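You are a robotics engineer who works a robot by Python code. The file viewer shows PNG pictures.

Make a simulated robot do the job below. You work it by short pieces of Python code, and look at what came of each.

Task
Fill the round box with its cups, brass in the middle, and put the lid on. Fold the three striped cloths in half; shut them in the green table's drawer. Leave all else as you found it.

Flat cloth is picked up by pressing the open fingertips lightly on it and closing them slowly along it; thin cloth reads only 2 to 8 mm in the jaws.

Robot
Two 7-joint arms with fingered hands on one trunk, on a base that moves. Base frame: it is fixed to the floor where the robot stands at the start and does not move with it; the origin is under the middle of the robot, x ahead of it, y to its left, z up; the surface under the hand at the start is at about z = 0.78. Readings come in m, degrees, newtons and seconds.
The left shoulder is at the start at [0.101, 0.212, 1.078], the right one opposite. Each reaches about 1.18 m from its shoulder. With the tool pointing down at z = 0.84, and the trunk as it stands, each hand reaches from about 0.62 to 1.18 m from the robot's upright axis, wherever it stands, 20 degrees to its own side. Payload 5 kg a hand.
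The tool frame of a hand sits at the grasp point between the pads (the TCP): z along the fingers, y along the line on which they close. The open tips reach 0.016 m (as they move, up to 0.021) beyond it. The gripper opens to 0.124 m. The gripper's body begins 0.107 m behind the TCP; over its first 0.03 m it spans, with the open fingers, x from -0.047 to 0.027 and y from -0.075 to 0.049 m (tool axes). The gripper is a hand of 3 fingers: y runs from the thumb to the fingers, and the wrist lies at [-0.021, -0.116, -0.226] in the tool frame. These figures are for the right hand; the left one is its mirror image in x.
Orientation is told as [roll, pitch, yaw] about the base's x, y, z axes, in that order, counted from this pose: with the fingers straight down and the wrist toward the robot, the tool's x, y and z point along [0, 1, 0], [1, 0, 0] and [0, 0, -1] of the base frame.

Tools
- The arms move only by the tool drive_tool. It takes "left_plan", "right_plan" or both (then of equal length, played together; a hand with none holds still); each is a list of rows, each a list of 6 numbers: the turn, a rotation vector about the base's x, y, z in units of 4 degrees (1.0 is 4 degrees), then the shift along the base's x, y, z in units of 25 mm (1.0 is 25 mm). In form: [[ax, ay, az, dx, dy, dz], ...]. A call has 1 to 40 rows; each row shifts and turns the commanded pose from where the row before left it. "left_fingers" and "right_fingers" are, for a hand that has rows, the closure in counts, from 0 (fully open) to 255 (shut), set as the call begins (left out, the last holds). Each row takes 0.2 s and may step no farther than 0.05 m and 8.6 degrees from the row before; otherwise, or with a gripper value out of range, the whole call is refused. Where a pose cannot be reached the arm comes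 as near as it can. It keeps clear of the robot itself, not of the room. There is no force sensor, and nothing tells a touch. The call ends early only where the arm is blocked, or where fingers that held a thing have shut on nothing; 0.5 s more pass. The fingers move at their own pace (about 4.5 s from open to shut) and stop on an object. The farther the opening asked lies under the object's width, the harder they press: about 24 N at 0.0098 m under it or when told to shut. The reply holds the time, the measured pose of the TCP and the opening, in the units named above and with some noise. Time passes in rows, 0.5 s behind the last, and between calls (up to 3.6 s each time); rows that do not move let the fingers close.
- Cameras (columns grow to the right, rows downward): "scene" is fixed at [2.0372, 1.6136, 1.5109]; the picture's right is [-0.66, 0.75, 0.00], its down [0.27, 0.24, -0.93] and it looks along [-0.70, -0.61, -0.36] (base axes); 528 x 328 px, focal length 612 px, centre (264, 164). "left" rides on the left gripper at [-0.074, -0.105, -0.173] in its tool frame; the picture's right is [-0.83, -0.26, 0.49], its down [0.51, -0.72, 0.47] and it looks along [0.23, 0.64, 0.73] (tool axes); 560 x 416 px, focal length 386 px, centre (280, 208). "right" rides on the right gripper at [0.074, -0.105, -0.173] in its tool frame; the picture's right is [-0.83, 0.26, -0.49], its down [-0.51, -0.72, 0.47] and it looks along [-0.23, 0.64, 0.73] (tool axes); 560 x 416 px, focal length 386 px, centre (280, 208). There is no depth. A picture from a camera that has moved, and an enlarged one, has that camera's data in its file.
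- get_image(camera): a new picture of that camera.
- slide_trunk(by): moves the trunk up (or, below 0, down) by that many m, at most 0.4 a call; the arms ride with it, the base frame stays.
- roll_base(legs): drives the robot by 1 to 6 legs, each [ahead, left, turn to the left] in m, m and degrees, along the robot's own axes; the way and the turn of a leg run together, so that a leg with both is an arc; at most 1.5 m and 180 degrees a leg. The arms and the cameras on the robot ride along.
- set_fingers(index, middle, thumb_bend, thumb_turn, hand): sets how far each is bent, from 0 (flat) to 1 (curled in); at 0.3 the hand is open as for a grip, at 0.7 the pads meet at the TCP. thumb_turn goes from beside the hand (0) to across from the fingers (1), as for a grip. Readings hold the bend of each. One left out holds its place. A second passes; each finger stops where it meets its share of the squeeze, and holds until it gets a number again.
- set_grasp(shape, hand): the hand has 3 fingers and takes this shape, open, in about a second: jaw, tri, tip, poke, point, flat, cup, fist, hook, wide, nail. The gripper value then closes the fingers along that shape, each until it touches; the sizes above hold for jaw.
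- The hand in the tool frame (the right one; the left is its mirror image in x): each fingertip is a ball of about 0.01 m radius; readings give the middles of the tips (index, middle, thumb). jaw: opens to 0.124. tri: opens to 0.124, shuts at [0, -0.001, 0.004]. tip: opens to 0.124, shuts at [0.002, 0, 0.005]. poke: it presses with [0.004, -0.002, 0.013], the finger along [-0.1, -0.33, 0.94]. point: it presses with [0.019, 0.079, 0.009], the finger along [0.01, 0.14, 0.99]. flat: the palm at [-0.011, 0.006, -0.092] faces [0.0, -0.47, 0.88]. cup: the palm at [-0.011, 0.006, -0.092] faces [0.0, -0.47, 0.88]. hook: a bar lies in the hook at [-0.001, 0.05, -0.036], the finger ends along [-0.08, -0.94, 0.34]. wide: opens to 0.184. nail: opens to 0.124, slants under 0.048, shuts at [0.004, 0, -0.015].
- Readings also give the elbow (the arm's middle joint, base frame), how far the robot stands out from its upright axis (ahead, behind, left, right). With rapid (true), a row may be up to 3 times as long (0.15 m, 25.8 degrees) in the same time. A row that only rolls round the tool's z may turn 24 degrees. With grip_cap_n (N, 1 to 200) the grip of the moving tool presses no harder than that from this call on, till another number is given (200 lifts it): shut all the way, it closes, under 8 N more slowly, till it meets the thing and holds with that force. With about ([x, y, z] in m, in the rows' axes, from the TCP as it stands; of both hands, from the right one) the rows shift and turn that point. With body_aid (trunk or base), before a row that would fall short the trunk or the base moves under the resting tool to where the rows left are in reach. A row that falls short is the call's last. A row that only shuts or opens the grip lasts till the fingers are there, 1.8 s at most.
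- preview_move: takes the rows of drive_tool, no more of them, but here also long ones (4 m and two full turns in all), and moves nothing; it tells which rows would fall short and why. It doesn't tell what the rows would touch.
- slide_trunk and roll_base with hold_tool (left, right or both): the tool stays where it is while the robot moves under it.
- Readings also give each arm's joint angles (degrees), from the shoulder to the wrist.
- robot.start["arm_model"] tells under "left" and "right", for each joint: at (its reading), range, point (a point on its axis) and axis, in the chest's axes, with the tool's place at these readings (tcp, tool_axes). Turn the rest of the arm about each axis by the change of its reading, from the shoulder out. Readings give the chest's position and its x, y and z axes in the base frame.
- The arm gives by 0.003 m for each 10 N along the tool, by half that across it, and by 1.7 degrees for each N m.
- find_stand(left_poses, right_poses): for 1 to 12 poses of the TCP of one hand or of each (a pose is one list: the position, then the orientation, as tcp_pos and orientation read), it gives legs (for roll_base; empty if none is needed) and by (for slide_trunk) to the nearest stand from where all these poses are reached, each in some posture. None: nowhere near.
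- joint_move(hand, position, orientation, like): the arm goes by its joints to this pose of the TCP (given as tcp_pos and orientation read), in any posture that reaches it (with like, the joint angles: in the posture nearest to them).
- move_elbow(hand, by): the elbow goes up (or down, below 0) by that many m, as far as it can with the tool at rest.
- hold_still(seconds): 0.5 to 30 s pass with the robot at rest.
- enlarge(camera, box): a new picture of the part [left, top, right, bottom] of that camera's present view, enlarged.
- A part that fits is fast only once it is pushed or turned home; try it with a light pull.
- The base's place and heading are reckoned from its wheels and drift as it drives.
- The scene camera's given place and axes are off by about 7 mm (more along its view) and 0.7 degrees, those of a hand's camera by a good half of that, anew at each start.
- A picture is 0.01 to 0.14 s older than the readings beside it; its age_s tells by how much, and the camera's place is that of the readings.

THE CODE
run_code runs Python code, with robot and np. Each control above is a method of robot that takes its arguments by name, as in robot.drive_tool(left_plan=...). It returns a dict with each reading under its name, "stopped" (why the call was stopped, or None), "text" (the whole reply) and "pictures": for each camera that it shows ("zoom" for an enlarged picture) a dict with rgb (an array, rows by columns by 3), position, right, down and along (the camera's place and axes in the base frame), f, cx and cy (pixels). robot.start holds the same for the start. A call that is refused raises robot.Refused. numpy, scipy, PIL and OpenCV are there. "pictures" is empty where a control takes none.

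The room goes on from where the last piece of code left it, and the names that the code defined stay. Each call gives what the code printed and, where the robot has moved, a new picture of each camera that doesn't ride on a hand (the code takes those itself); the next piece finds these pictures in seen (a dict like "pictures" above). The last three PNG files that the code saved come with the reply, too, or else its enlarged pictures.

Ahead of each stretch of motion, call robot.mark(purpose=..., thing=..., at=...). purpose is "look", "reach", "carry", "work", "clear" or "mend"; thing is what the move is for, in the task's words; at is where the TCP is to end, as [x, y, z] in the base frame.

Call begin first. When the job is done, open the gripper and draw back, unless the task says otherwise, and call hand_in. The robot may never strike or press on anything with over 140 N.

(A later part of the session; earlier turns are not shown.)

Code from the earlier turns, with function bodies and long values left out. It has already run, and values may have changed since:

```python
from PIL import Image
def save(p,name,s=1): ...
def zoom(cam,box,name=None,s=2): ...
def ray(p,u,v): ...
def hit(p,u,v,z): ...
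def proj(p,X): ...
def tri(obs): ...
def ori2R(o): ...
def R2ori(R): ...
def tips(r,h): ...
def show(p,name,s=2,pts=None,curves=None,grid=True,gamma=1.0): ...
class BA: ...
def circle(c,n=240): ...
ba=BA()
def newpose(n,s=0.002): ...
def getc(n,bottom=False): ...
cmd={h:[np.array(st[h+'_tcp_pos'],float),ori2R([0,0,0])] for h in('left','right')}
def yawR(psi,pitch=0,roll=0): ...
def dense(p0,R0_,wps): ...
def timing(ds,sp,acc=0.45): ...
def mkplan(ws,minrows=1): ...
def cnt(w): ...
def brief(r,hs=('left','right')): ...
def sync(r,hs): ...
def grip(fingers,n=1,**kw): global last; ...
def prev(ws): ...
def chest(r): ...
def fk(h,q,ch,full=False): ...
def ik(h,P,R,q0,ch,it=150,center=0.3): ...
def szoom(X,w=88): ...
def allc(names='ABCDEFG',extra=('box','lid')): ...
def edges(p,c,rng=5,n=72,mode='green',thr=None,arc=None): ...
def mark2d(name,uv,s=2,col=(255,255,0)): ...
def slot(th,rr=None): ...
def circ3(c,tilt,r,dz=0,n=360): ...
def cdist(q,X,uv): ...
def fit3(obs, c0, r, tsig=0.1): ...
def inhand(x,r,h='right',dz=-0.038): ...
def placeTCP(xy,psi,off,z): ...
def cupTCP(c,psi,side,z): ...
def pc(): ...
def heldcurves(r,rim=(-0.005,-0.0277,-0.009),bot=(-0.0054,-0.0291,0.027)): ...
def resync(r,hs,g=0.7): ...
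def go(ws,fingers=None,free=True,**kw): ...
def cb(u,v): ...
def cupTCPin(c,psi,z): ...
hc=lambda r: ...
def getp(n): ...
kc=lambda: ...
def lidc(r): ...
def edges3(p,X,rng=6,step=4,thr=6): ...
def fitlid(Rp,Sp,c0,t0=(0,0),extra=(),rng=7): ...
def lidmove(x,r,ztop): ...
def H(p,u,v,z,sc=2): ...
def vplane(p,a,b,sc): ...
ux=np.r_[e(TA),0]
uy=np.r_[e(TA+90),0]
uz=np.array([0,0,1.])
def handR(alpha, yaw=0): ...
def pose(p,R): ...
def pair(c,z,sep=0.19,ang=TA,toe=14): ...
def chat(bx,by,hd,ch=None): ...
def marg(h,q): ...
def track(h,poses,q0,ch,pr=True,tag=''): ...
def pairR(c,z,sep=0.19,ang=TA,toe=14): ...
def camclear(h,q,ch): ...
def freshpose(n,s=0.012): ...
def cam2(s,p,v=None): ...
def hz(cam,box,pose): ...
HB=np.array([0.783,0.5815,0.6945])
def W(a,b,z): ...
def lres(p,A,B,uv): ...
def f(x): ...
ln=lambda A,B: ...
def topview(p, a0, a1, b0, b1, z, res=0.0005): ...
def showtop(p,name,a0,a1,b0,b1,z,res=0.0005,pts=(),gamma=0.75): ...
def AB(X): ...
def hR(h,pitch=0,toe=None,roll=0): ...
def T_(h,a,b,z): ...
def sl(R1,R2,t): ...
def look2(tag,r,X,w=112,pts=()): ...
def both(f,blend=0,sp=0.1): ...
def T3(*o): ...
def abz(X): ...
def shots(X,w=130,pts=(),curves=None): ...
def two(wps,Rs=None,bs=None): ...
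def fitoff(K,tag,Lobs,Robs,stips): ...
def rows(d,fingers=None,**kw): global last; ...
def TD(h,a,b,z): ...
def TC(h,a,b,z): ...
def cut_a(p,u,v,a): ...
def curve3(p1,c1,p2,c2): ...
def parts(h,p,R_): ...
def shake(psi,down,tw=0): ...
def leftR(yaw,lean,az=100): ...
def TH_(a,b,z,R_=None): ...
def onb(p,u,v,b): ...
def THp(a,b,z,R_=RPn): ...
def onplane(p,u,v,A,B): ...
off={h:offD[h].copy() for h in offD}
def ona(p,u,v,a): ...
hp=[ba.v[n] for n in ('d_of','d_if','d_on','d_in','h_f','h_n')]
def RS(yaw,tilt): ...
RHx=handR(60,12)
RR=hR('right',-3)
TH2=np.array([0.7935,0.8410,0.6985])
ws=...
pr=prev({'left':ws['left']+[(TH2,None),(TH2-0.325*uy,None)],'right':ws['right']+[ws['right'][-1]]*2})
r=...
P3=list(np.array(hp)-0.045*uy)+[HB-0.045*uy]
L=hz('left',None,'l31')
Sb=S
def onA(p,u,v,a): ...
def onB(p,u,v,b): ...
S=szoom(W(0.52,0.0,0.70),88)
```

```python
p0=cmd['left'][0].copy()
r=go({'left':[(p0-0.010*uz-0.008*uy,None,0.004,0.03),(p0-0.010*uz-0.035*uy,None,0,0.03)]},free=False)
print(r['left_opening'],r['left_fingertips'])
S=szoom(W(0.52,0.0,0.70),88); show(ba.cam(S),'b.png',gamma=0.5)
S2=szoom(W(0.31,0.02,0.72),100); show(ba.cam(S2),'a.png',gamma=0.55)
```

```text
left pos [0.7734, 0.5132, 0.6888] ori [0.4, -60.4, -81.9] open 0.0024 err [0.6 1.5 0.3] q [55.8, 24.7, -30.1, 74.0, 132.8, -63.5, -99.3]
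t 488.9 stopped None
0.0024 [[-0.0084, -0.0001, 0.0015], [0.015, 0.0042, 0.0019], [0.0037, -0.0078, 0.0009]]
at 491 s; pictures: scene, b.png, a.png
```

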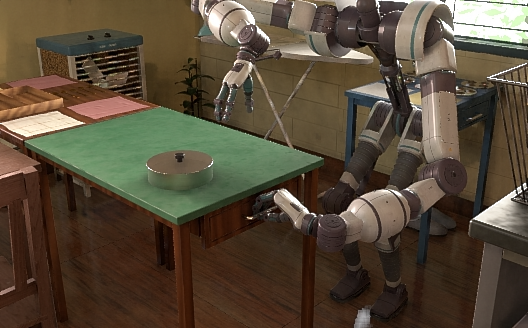

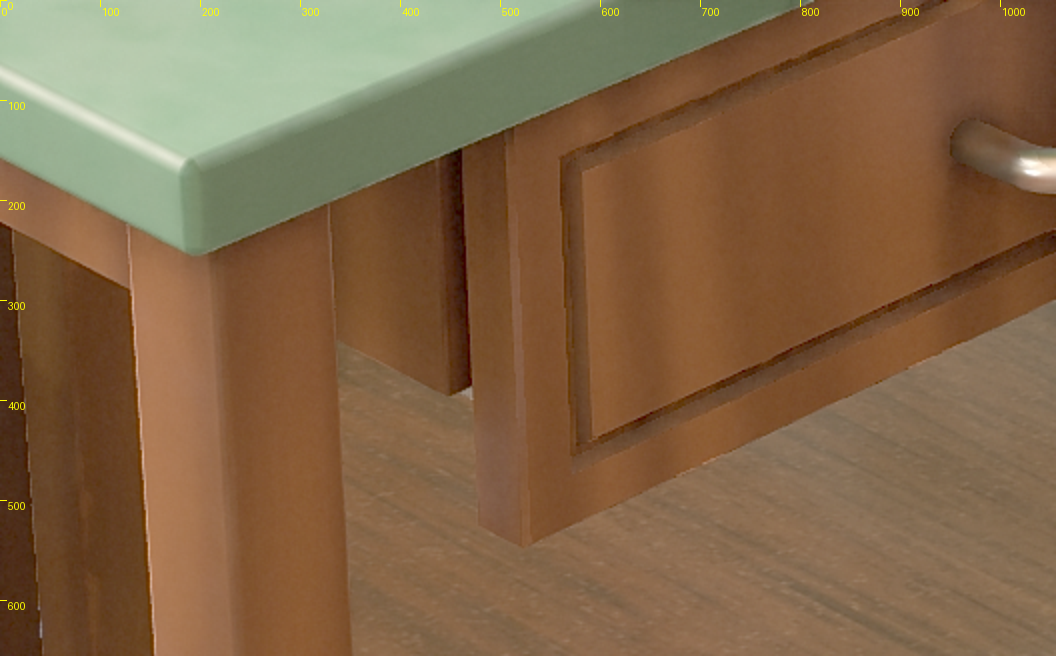

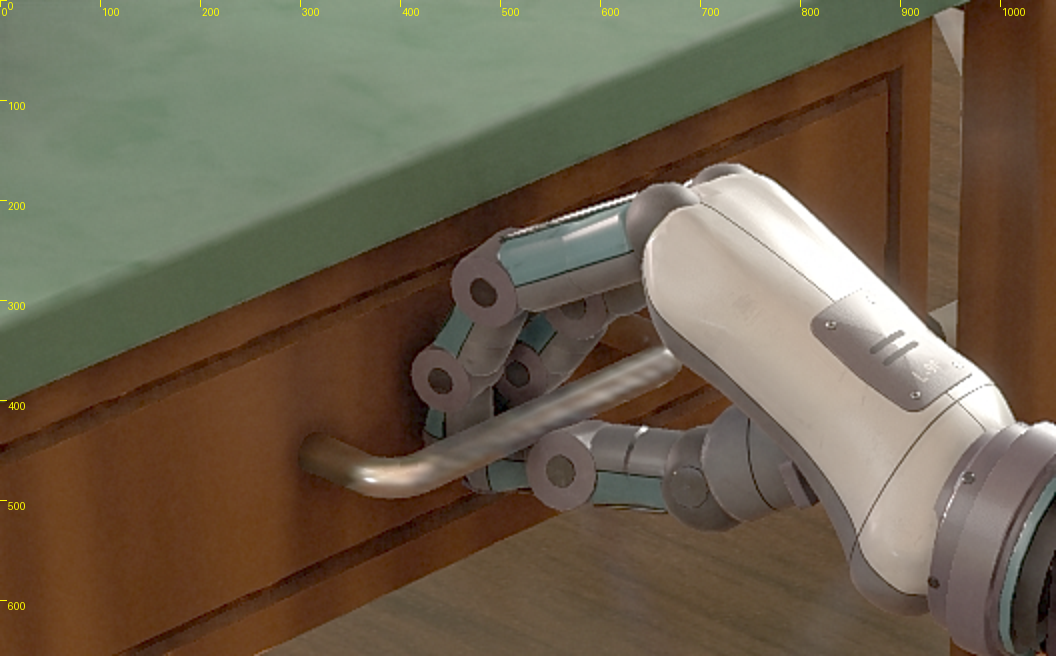

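```python
p0=cmd['left'][0].copy()
r=go({'left':[(p0-0.012*uy,None,0,0.015)]},free=False)
print(r['left_opening'],r['left_fingertips'])
S=szoom(W(0.52,0.0,0.70),88); show(ba.cam(S),'b.png',gamma=0.5)
S2=szoom(W(0.31,0.02,0.72),100); show(ba.cam(S2),'a.png',gamma=0.55)
```

```text
left pos [0.7741, 0.5106, 0.6902] ori [0.4, -60.4, -81.8] open 0.0 err [ 2.1 10.9  1.7] q [55.8, 24.4, -30.0, 74.3, 132.4, -63.1, -99.0]
t 493.8 stopped None
!! left off by [0.0021 0.0109 0.0017] ["left joints allow a turn about the tool's z of: [100.0, -100.0]"]
0.0 [[-0.0079, -0.0026, 0.0006], [0.0142, 0.002, 0.0027], [0.0045, -0.0099, 0.0033]]
at 496 s; pictures: scene, b.png, a.png
```

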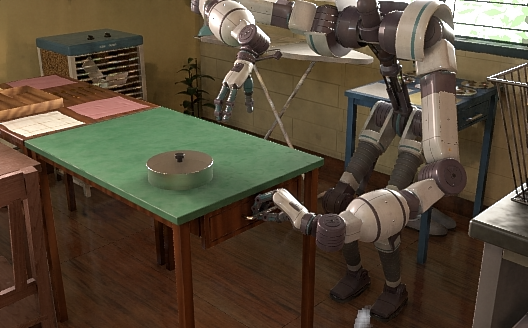

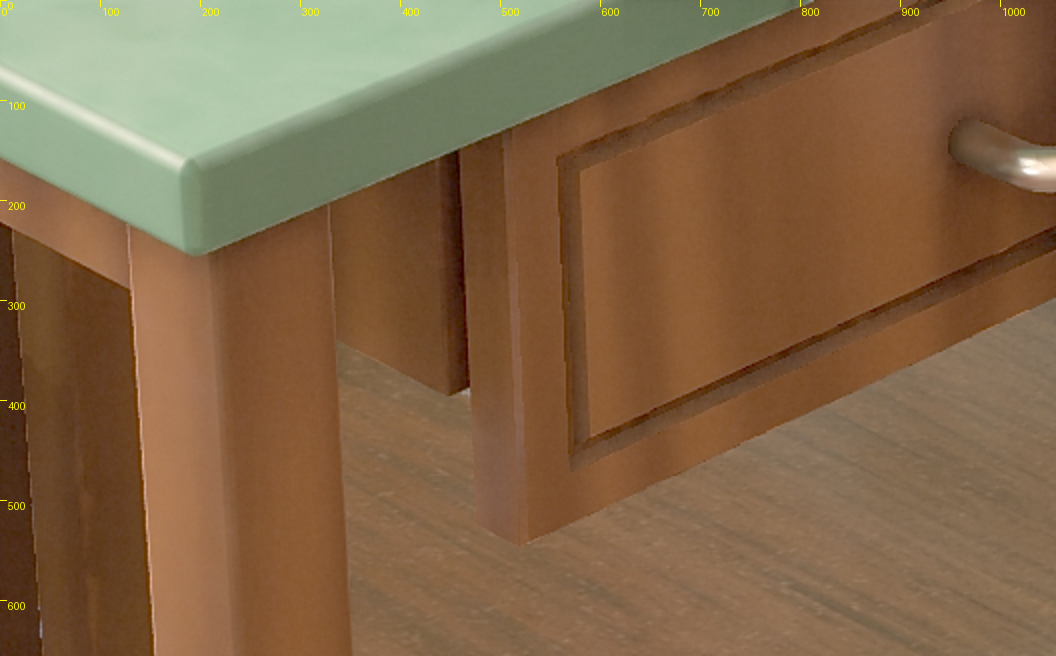

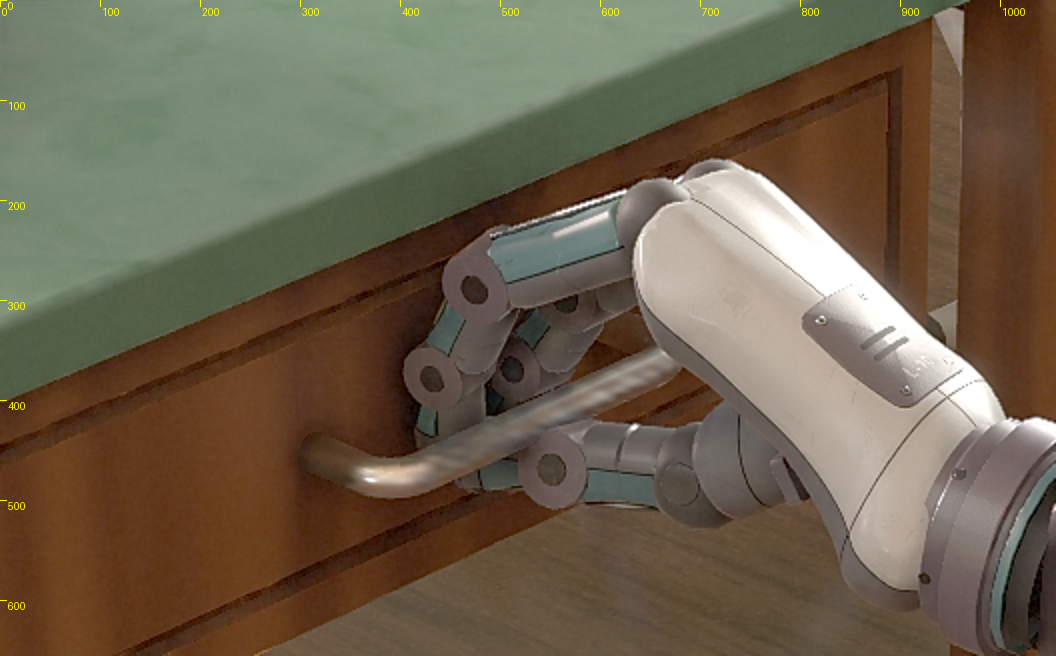

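```python
robot.mark(purpose='clear',thing='drawer handle (let go)',at=list(TH2-0.311*uy-RHx[:,2]*0.1))
seq_=[(0.011,0.0),(0.001,0.001),(0.002,0.002),(0.003,0.002),(0.004,0.002),(0.004,0.002),(0.004,0.001)]
r=rows({'left':[uy*y_+uz*z_ for y_,z_ in seq_]},{'left':cnt(0.028)})
print(r['left_opening'],r['left_fingertips'])
S=szoom(W(0.52,0.0,0.70),88); show(ba.cam(S),'b.png',gamma=0.5)
S2=szoom(W(0.31,0.02,0.72),100); show(ba.cam(S2),'a.png',gamma=0.55)
L=hz('left',None,'l31'); show(ba.cam(L),'c.png',gamma=0.55)
```

```text
left pos [0.7747, 0.531, 0.6996] ori [0.6, -60.3, -82.1] open 0.0324 err [0.9 2.4 1.1] q [56.0, 26.3, -29.6, 74.9, 133.6, -64.1, -98.5]
t 497.9 stopped None
   left [[-0.0091, 0.0284, 0.0062], [0.0163, 0.0254, 0.0043], [-0.001, -0.025, 0.0032]] [0.57, 0.6, 0.6, 1.0]
0.0324 [[-0.0091, 0.0284, 0.0062], [0.0163, 0.0254, 0.0043], [-0.001, -0.025, 0.0032]]
at 500 s; pictures: scene, b.png, a.png, c.png
```

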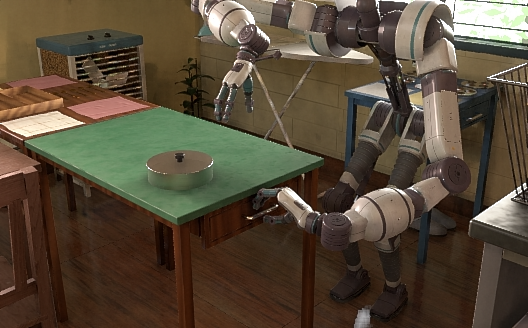

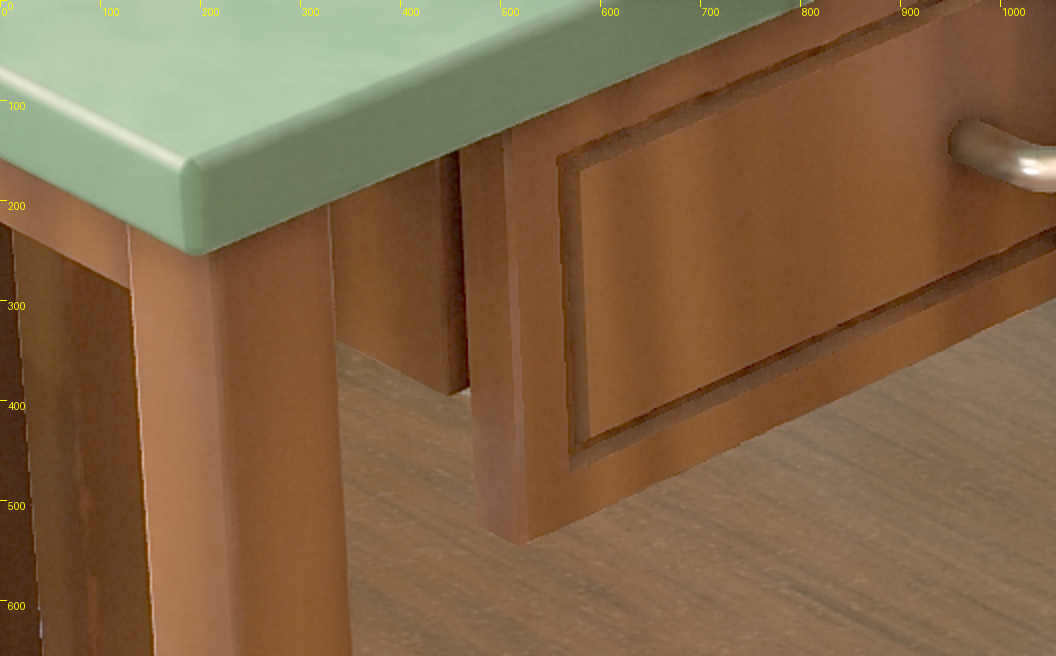

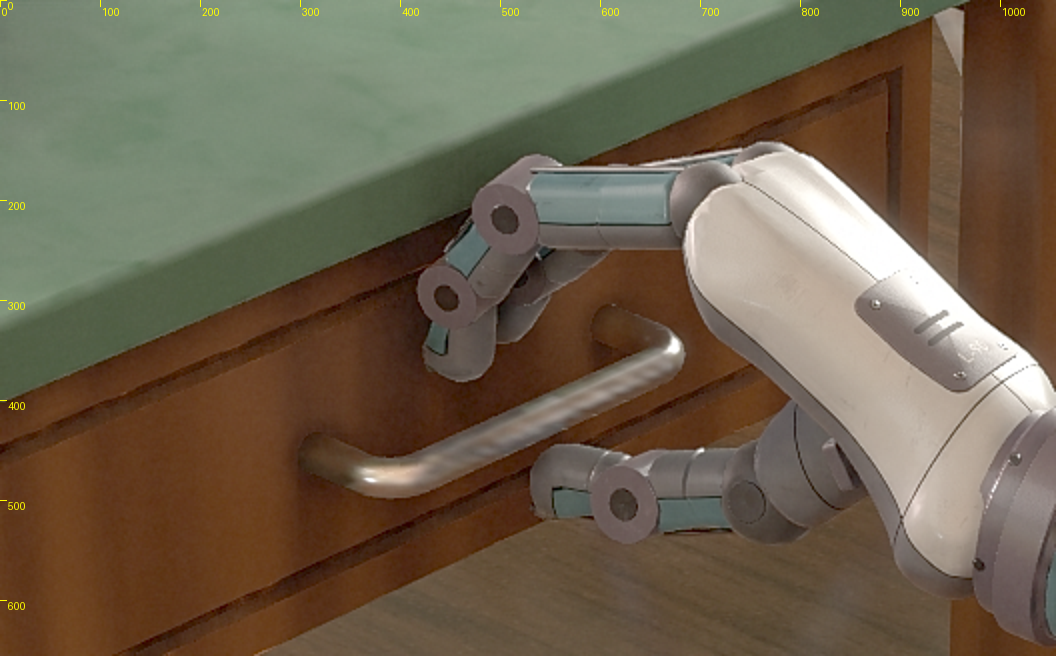

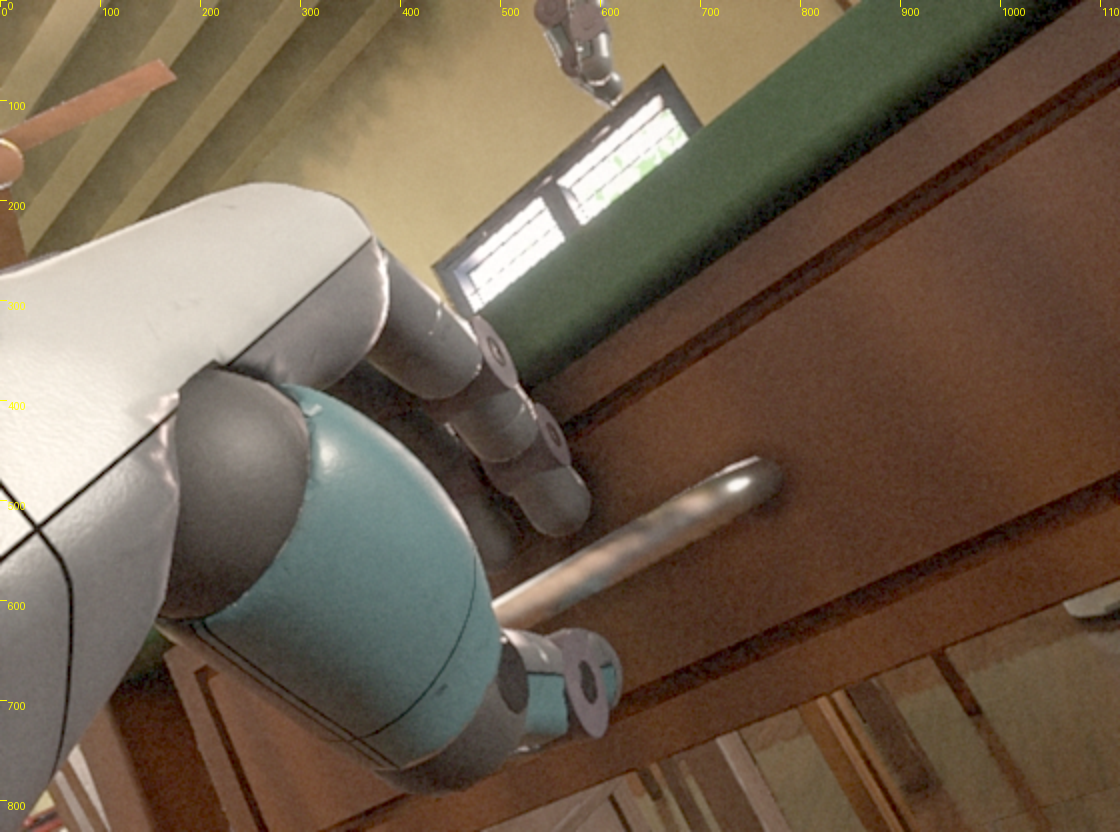

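```python
for a in (0.324,0.328,0.332): print(a,'PIP',onA(S2,475,289,a),'PIP top',onA(S2,490,230,a-0.008),'DIP',onA(S2,432,377,a))
print('bar',onA(S2,385,478,0.3663),'foot',onA(S2,318,452,0.3663))
print('table lower edge',onB(S2,300,282,0.0),onB(S2,600,156,0.0))
print('panel outer lower corner',onA(S,522,543,0.5166),'inner',onA(S,476,520,0.5166))
print('runner corner',[onA(S,452,394,a) for a in (0.5166,0.52,0.525)])
S3=szoom(W(0.09,-0.02,0.70),88); show(ba.cam(S3),'b.png',gamma=0.5)
```

```text
0.324 PIP [0.324  0.0114 0.7362] PIP top [0.316  0.0096 0.7515] DIP [ 0.324  -0.0064  0.7024]
0.328 PIP [0.328  0.0154 0.7388] PIP top [0.32   0.0136 0.754 ] DIP [ 0.328  -0.0024  0.7051]
0.332 PIP [0.332  0.0194 0.7414] PIP top [0.324  0.0176 0.7566] DIP [0.332  0.0017 0.7079]
bar [0.3663 0.0172 0.6933] foot [ 0.3663 -0.0102  0.6921]
table lower edge [0.3817 0.     0.754 ] [0.2606 0.     0.754 ]
panel outer lower corner [ 0.5166 -0.0119  0.6365] inner [ 0.5166 -0.0291  0.6361]
runner corner [array([ 0.5166, -0.036 ,  0.6682]), array([ 0.52  , -0.0318,  0.6711]), array([ 0.525 , -0.0256,  0.6754])]
at 502 s; pictures: b.png
```

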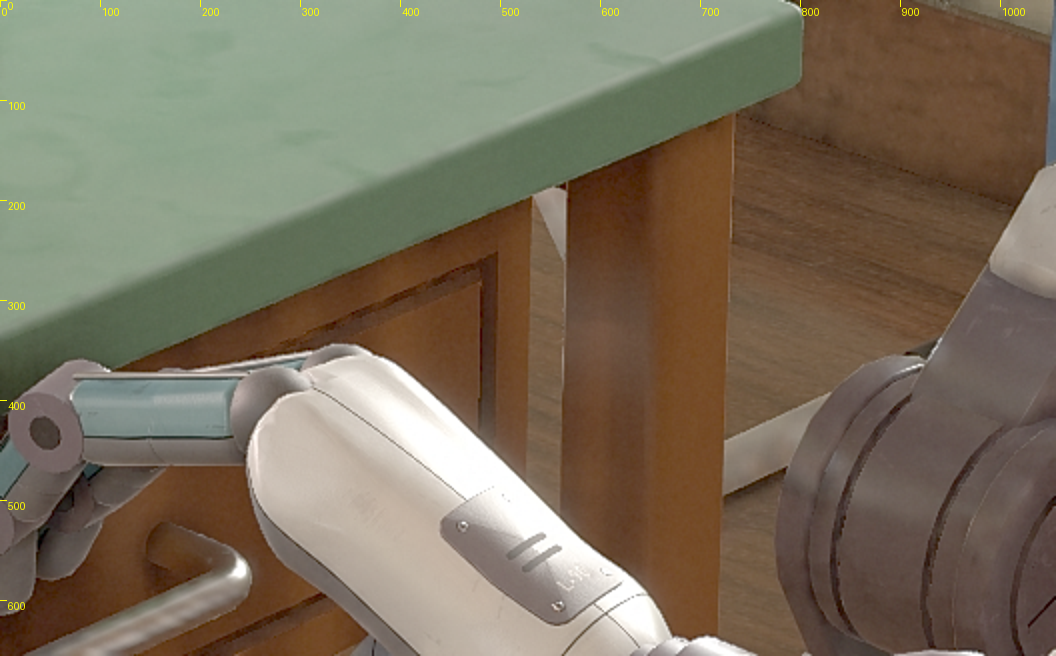

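```python
p0=cmd['left'][0].copy()
ws={'left':[(p0+0.04*uy+0.008*uz,None,0.02,0.08),(p0+0.16*uy+0.10*uz-0.05*ux,handR(50,15),0,0.12)]}
pr=prev(ws)
if 'every row is in reach' in pr['text']:
    robot.mark(purpose='clear',thing='drawer handle (draw back)',at=list(ws['left'][-1][0]))
    r=go(ws,{'left':0},minrows=14)
    print(r['left_opening'],r['right_opening'],r['left_elbow'])
S=szoom(W(0.52,0.0,0.70),88); show(ba.cam(S),'a.png',gamma=0.5)
S2=szoom(W(0.33,-0.12,0.76),260); show(ba.cam(S2),'b.png',gamma=0.65)
S4=szoom(np.r_[0.892,0.278,0.82],88); show(ba.cam(S4),'c.png',gamma=0.75)
```

```text
every row is in reach
left fingertips at the last pose, as now bent (base frame): [[0.728, 0.671, 0.815], [0.753, 0.675, 0.814], [0.731, 0.704, 0.778]]
left pos [0.7334, 0.6904, 0.799] ori [0.3, -50.0, -78.7] open 0.1224 err [-0.6 -1.   0.5] q [51.5, 46.6, -23.0, 92.8, 134.1, -60.9, -84.3]
t 508.1 stopped None
0.1224 0.1164 [0.276, 1.047, 0.85]
at 511 s; pictures: scene, a.png, b.png, c.png
```

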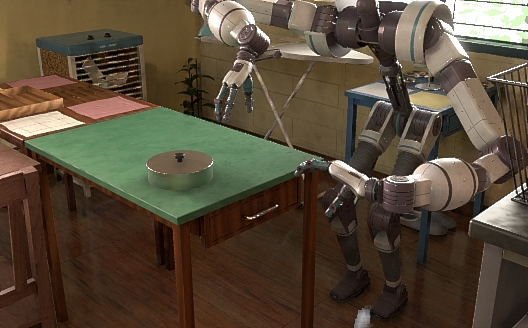

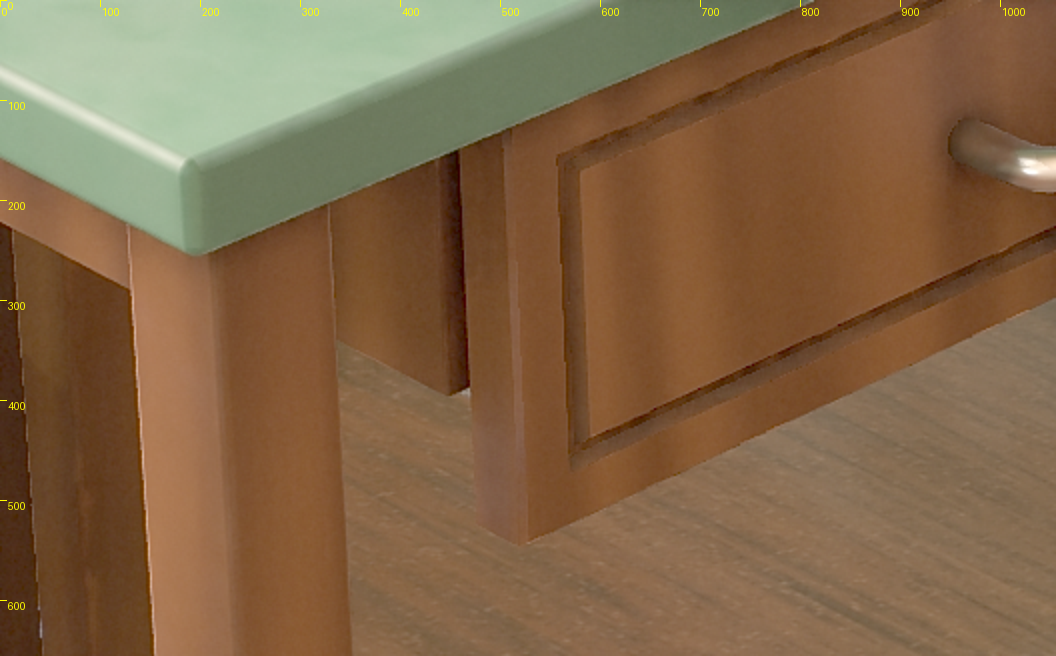

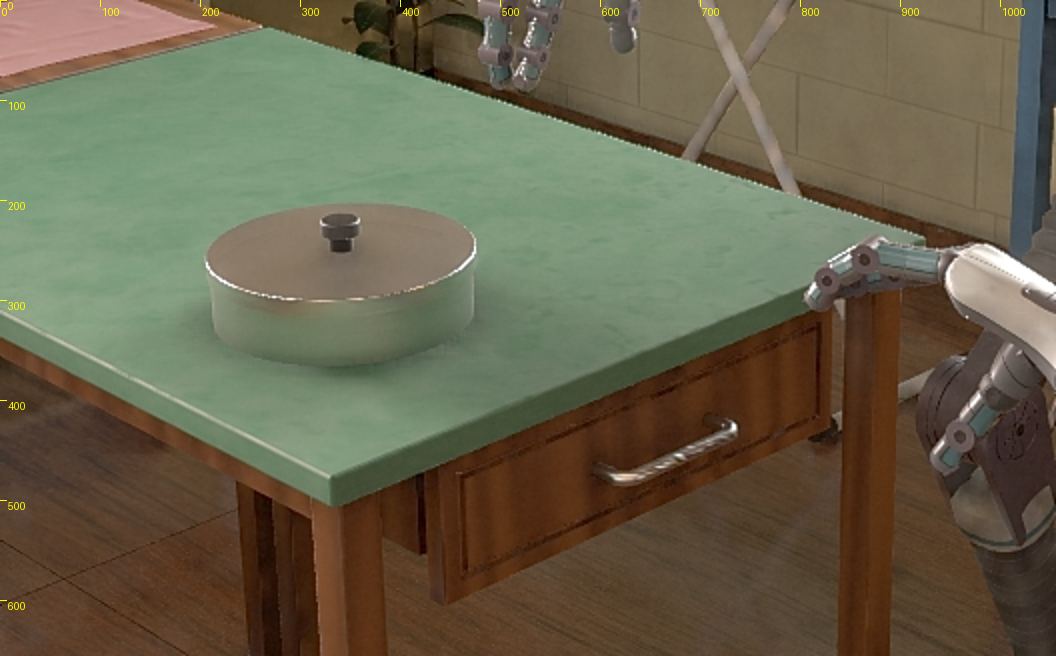

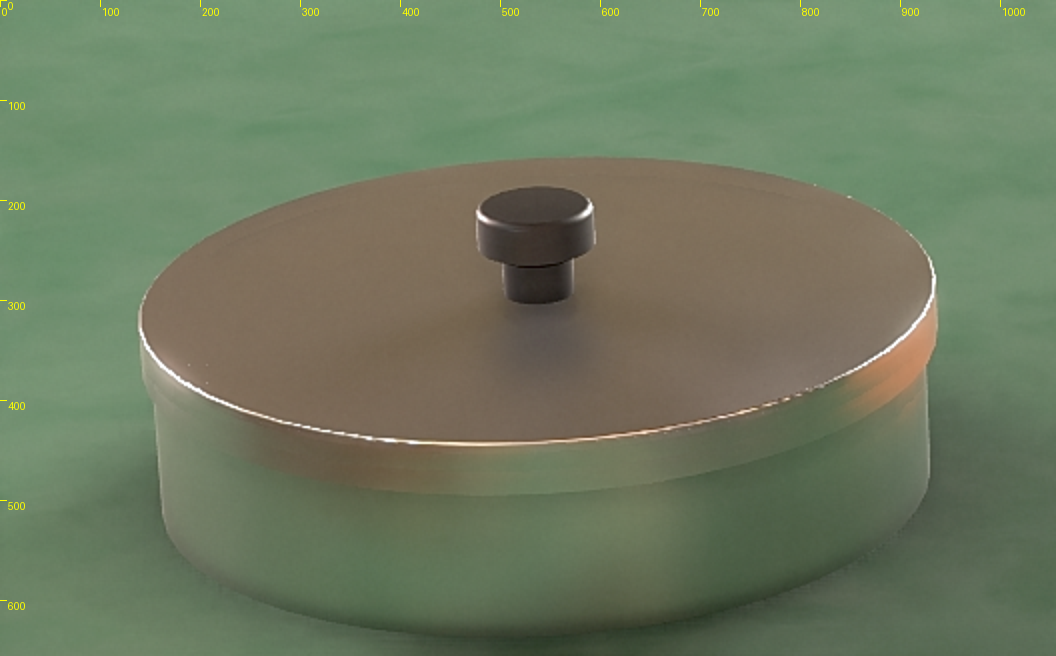

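```python
A=robot.start['pictures']['scene']['rgb']; B=robot.get_image(camera='scene')['pictures']['scene']['rgb']
Image.fromarray(np.vstack([A,B])).resize((1056,1312),Image.LANCZOS).save('a.png')
D=np.abs(A.astype(int)-B.astype(int)).max(2); Image.fromarray(np.clip(D*3,0,255).astype('uint8')).resize((1056,656)).save('b.png')
```

```text
at 513 s; pictures: a.png, b.png
```

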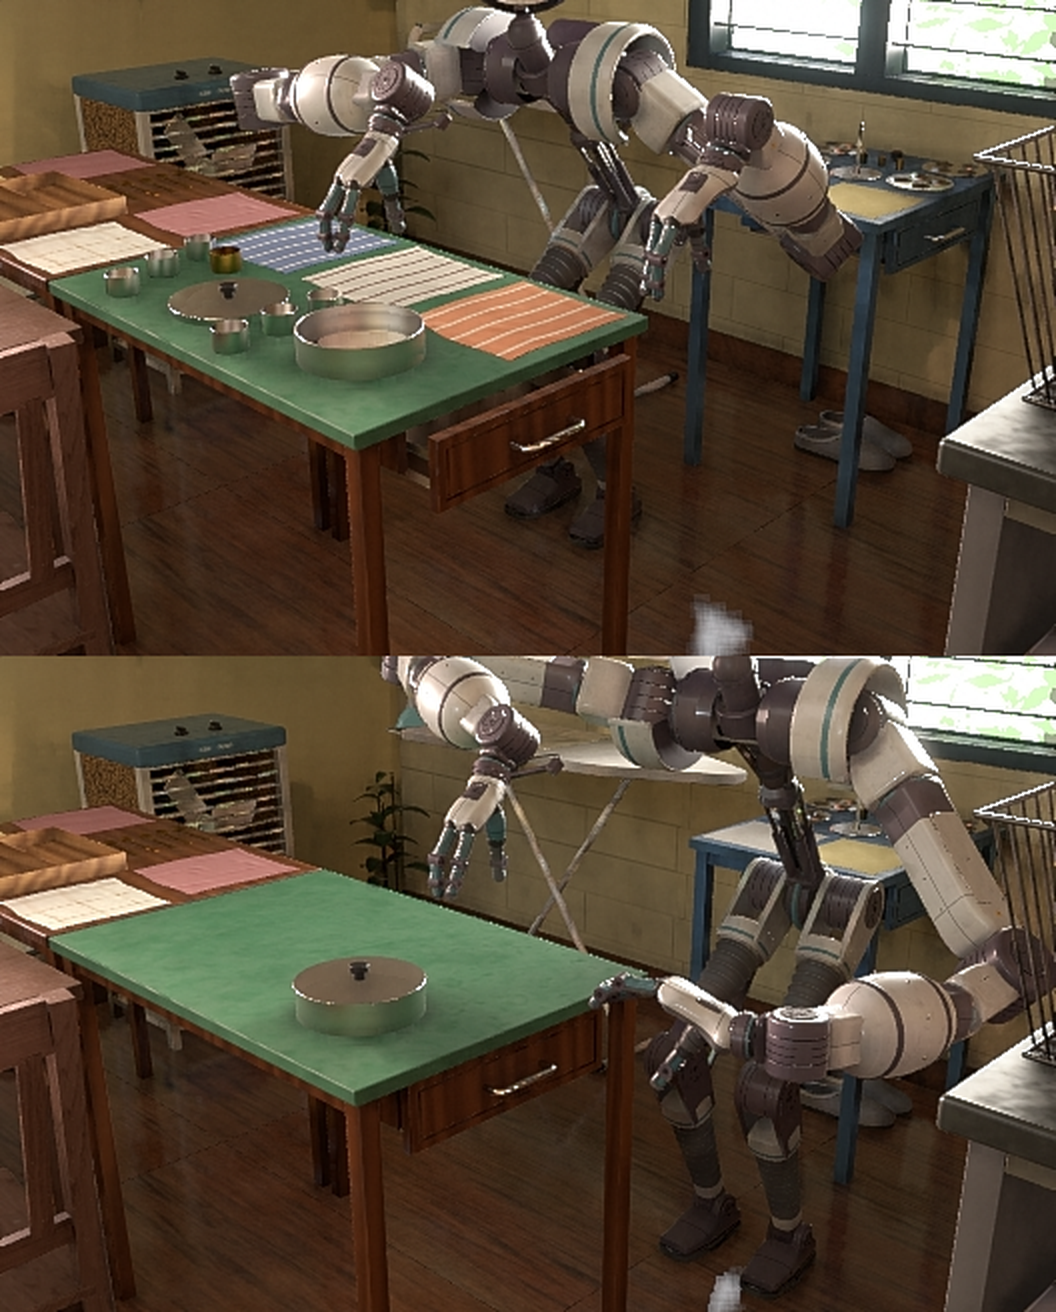

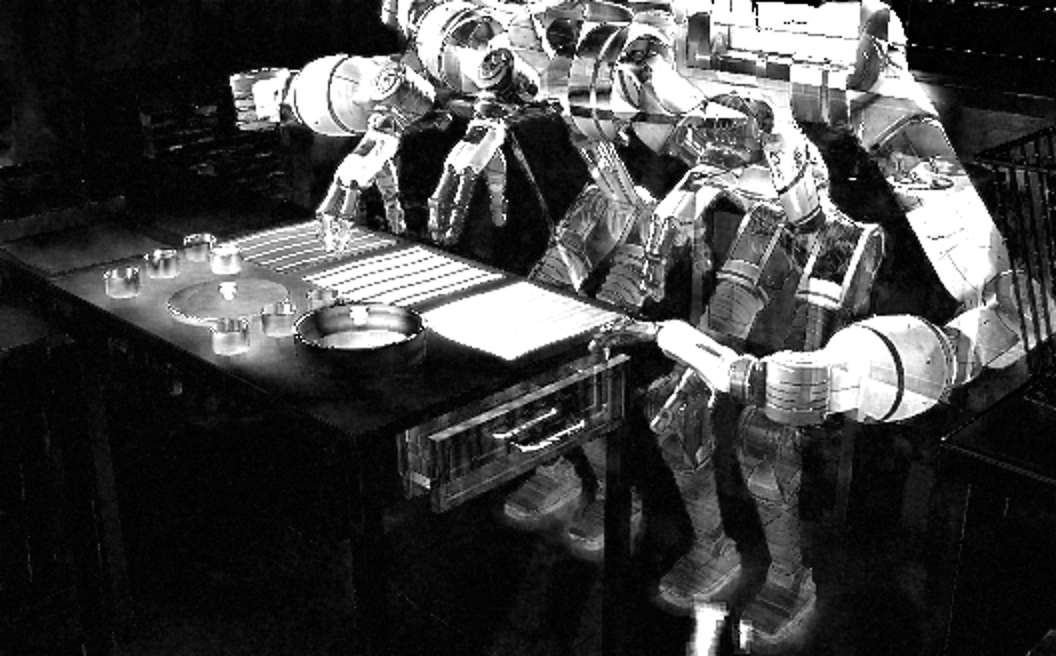

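Request:
hand_in()

```text
Handed in.
```

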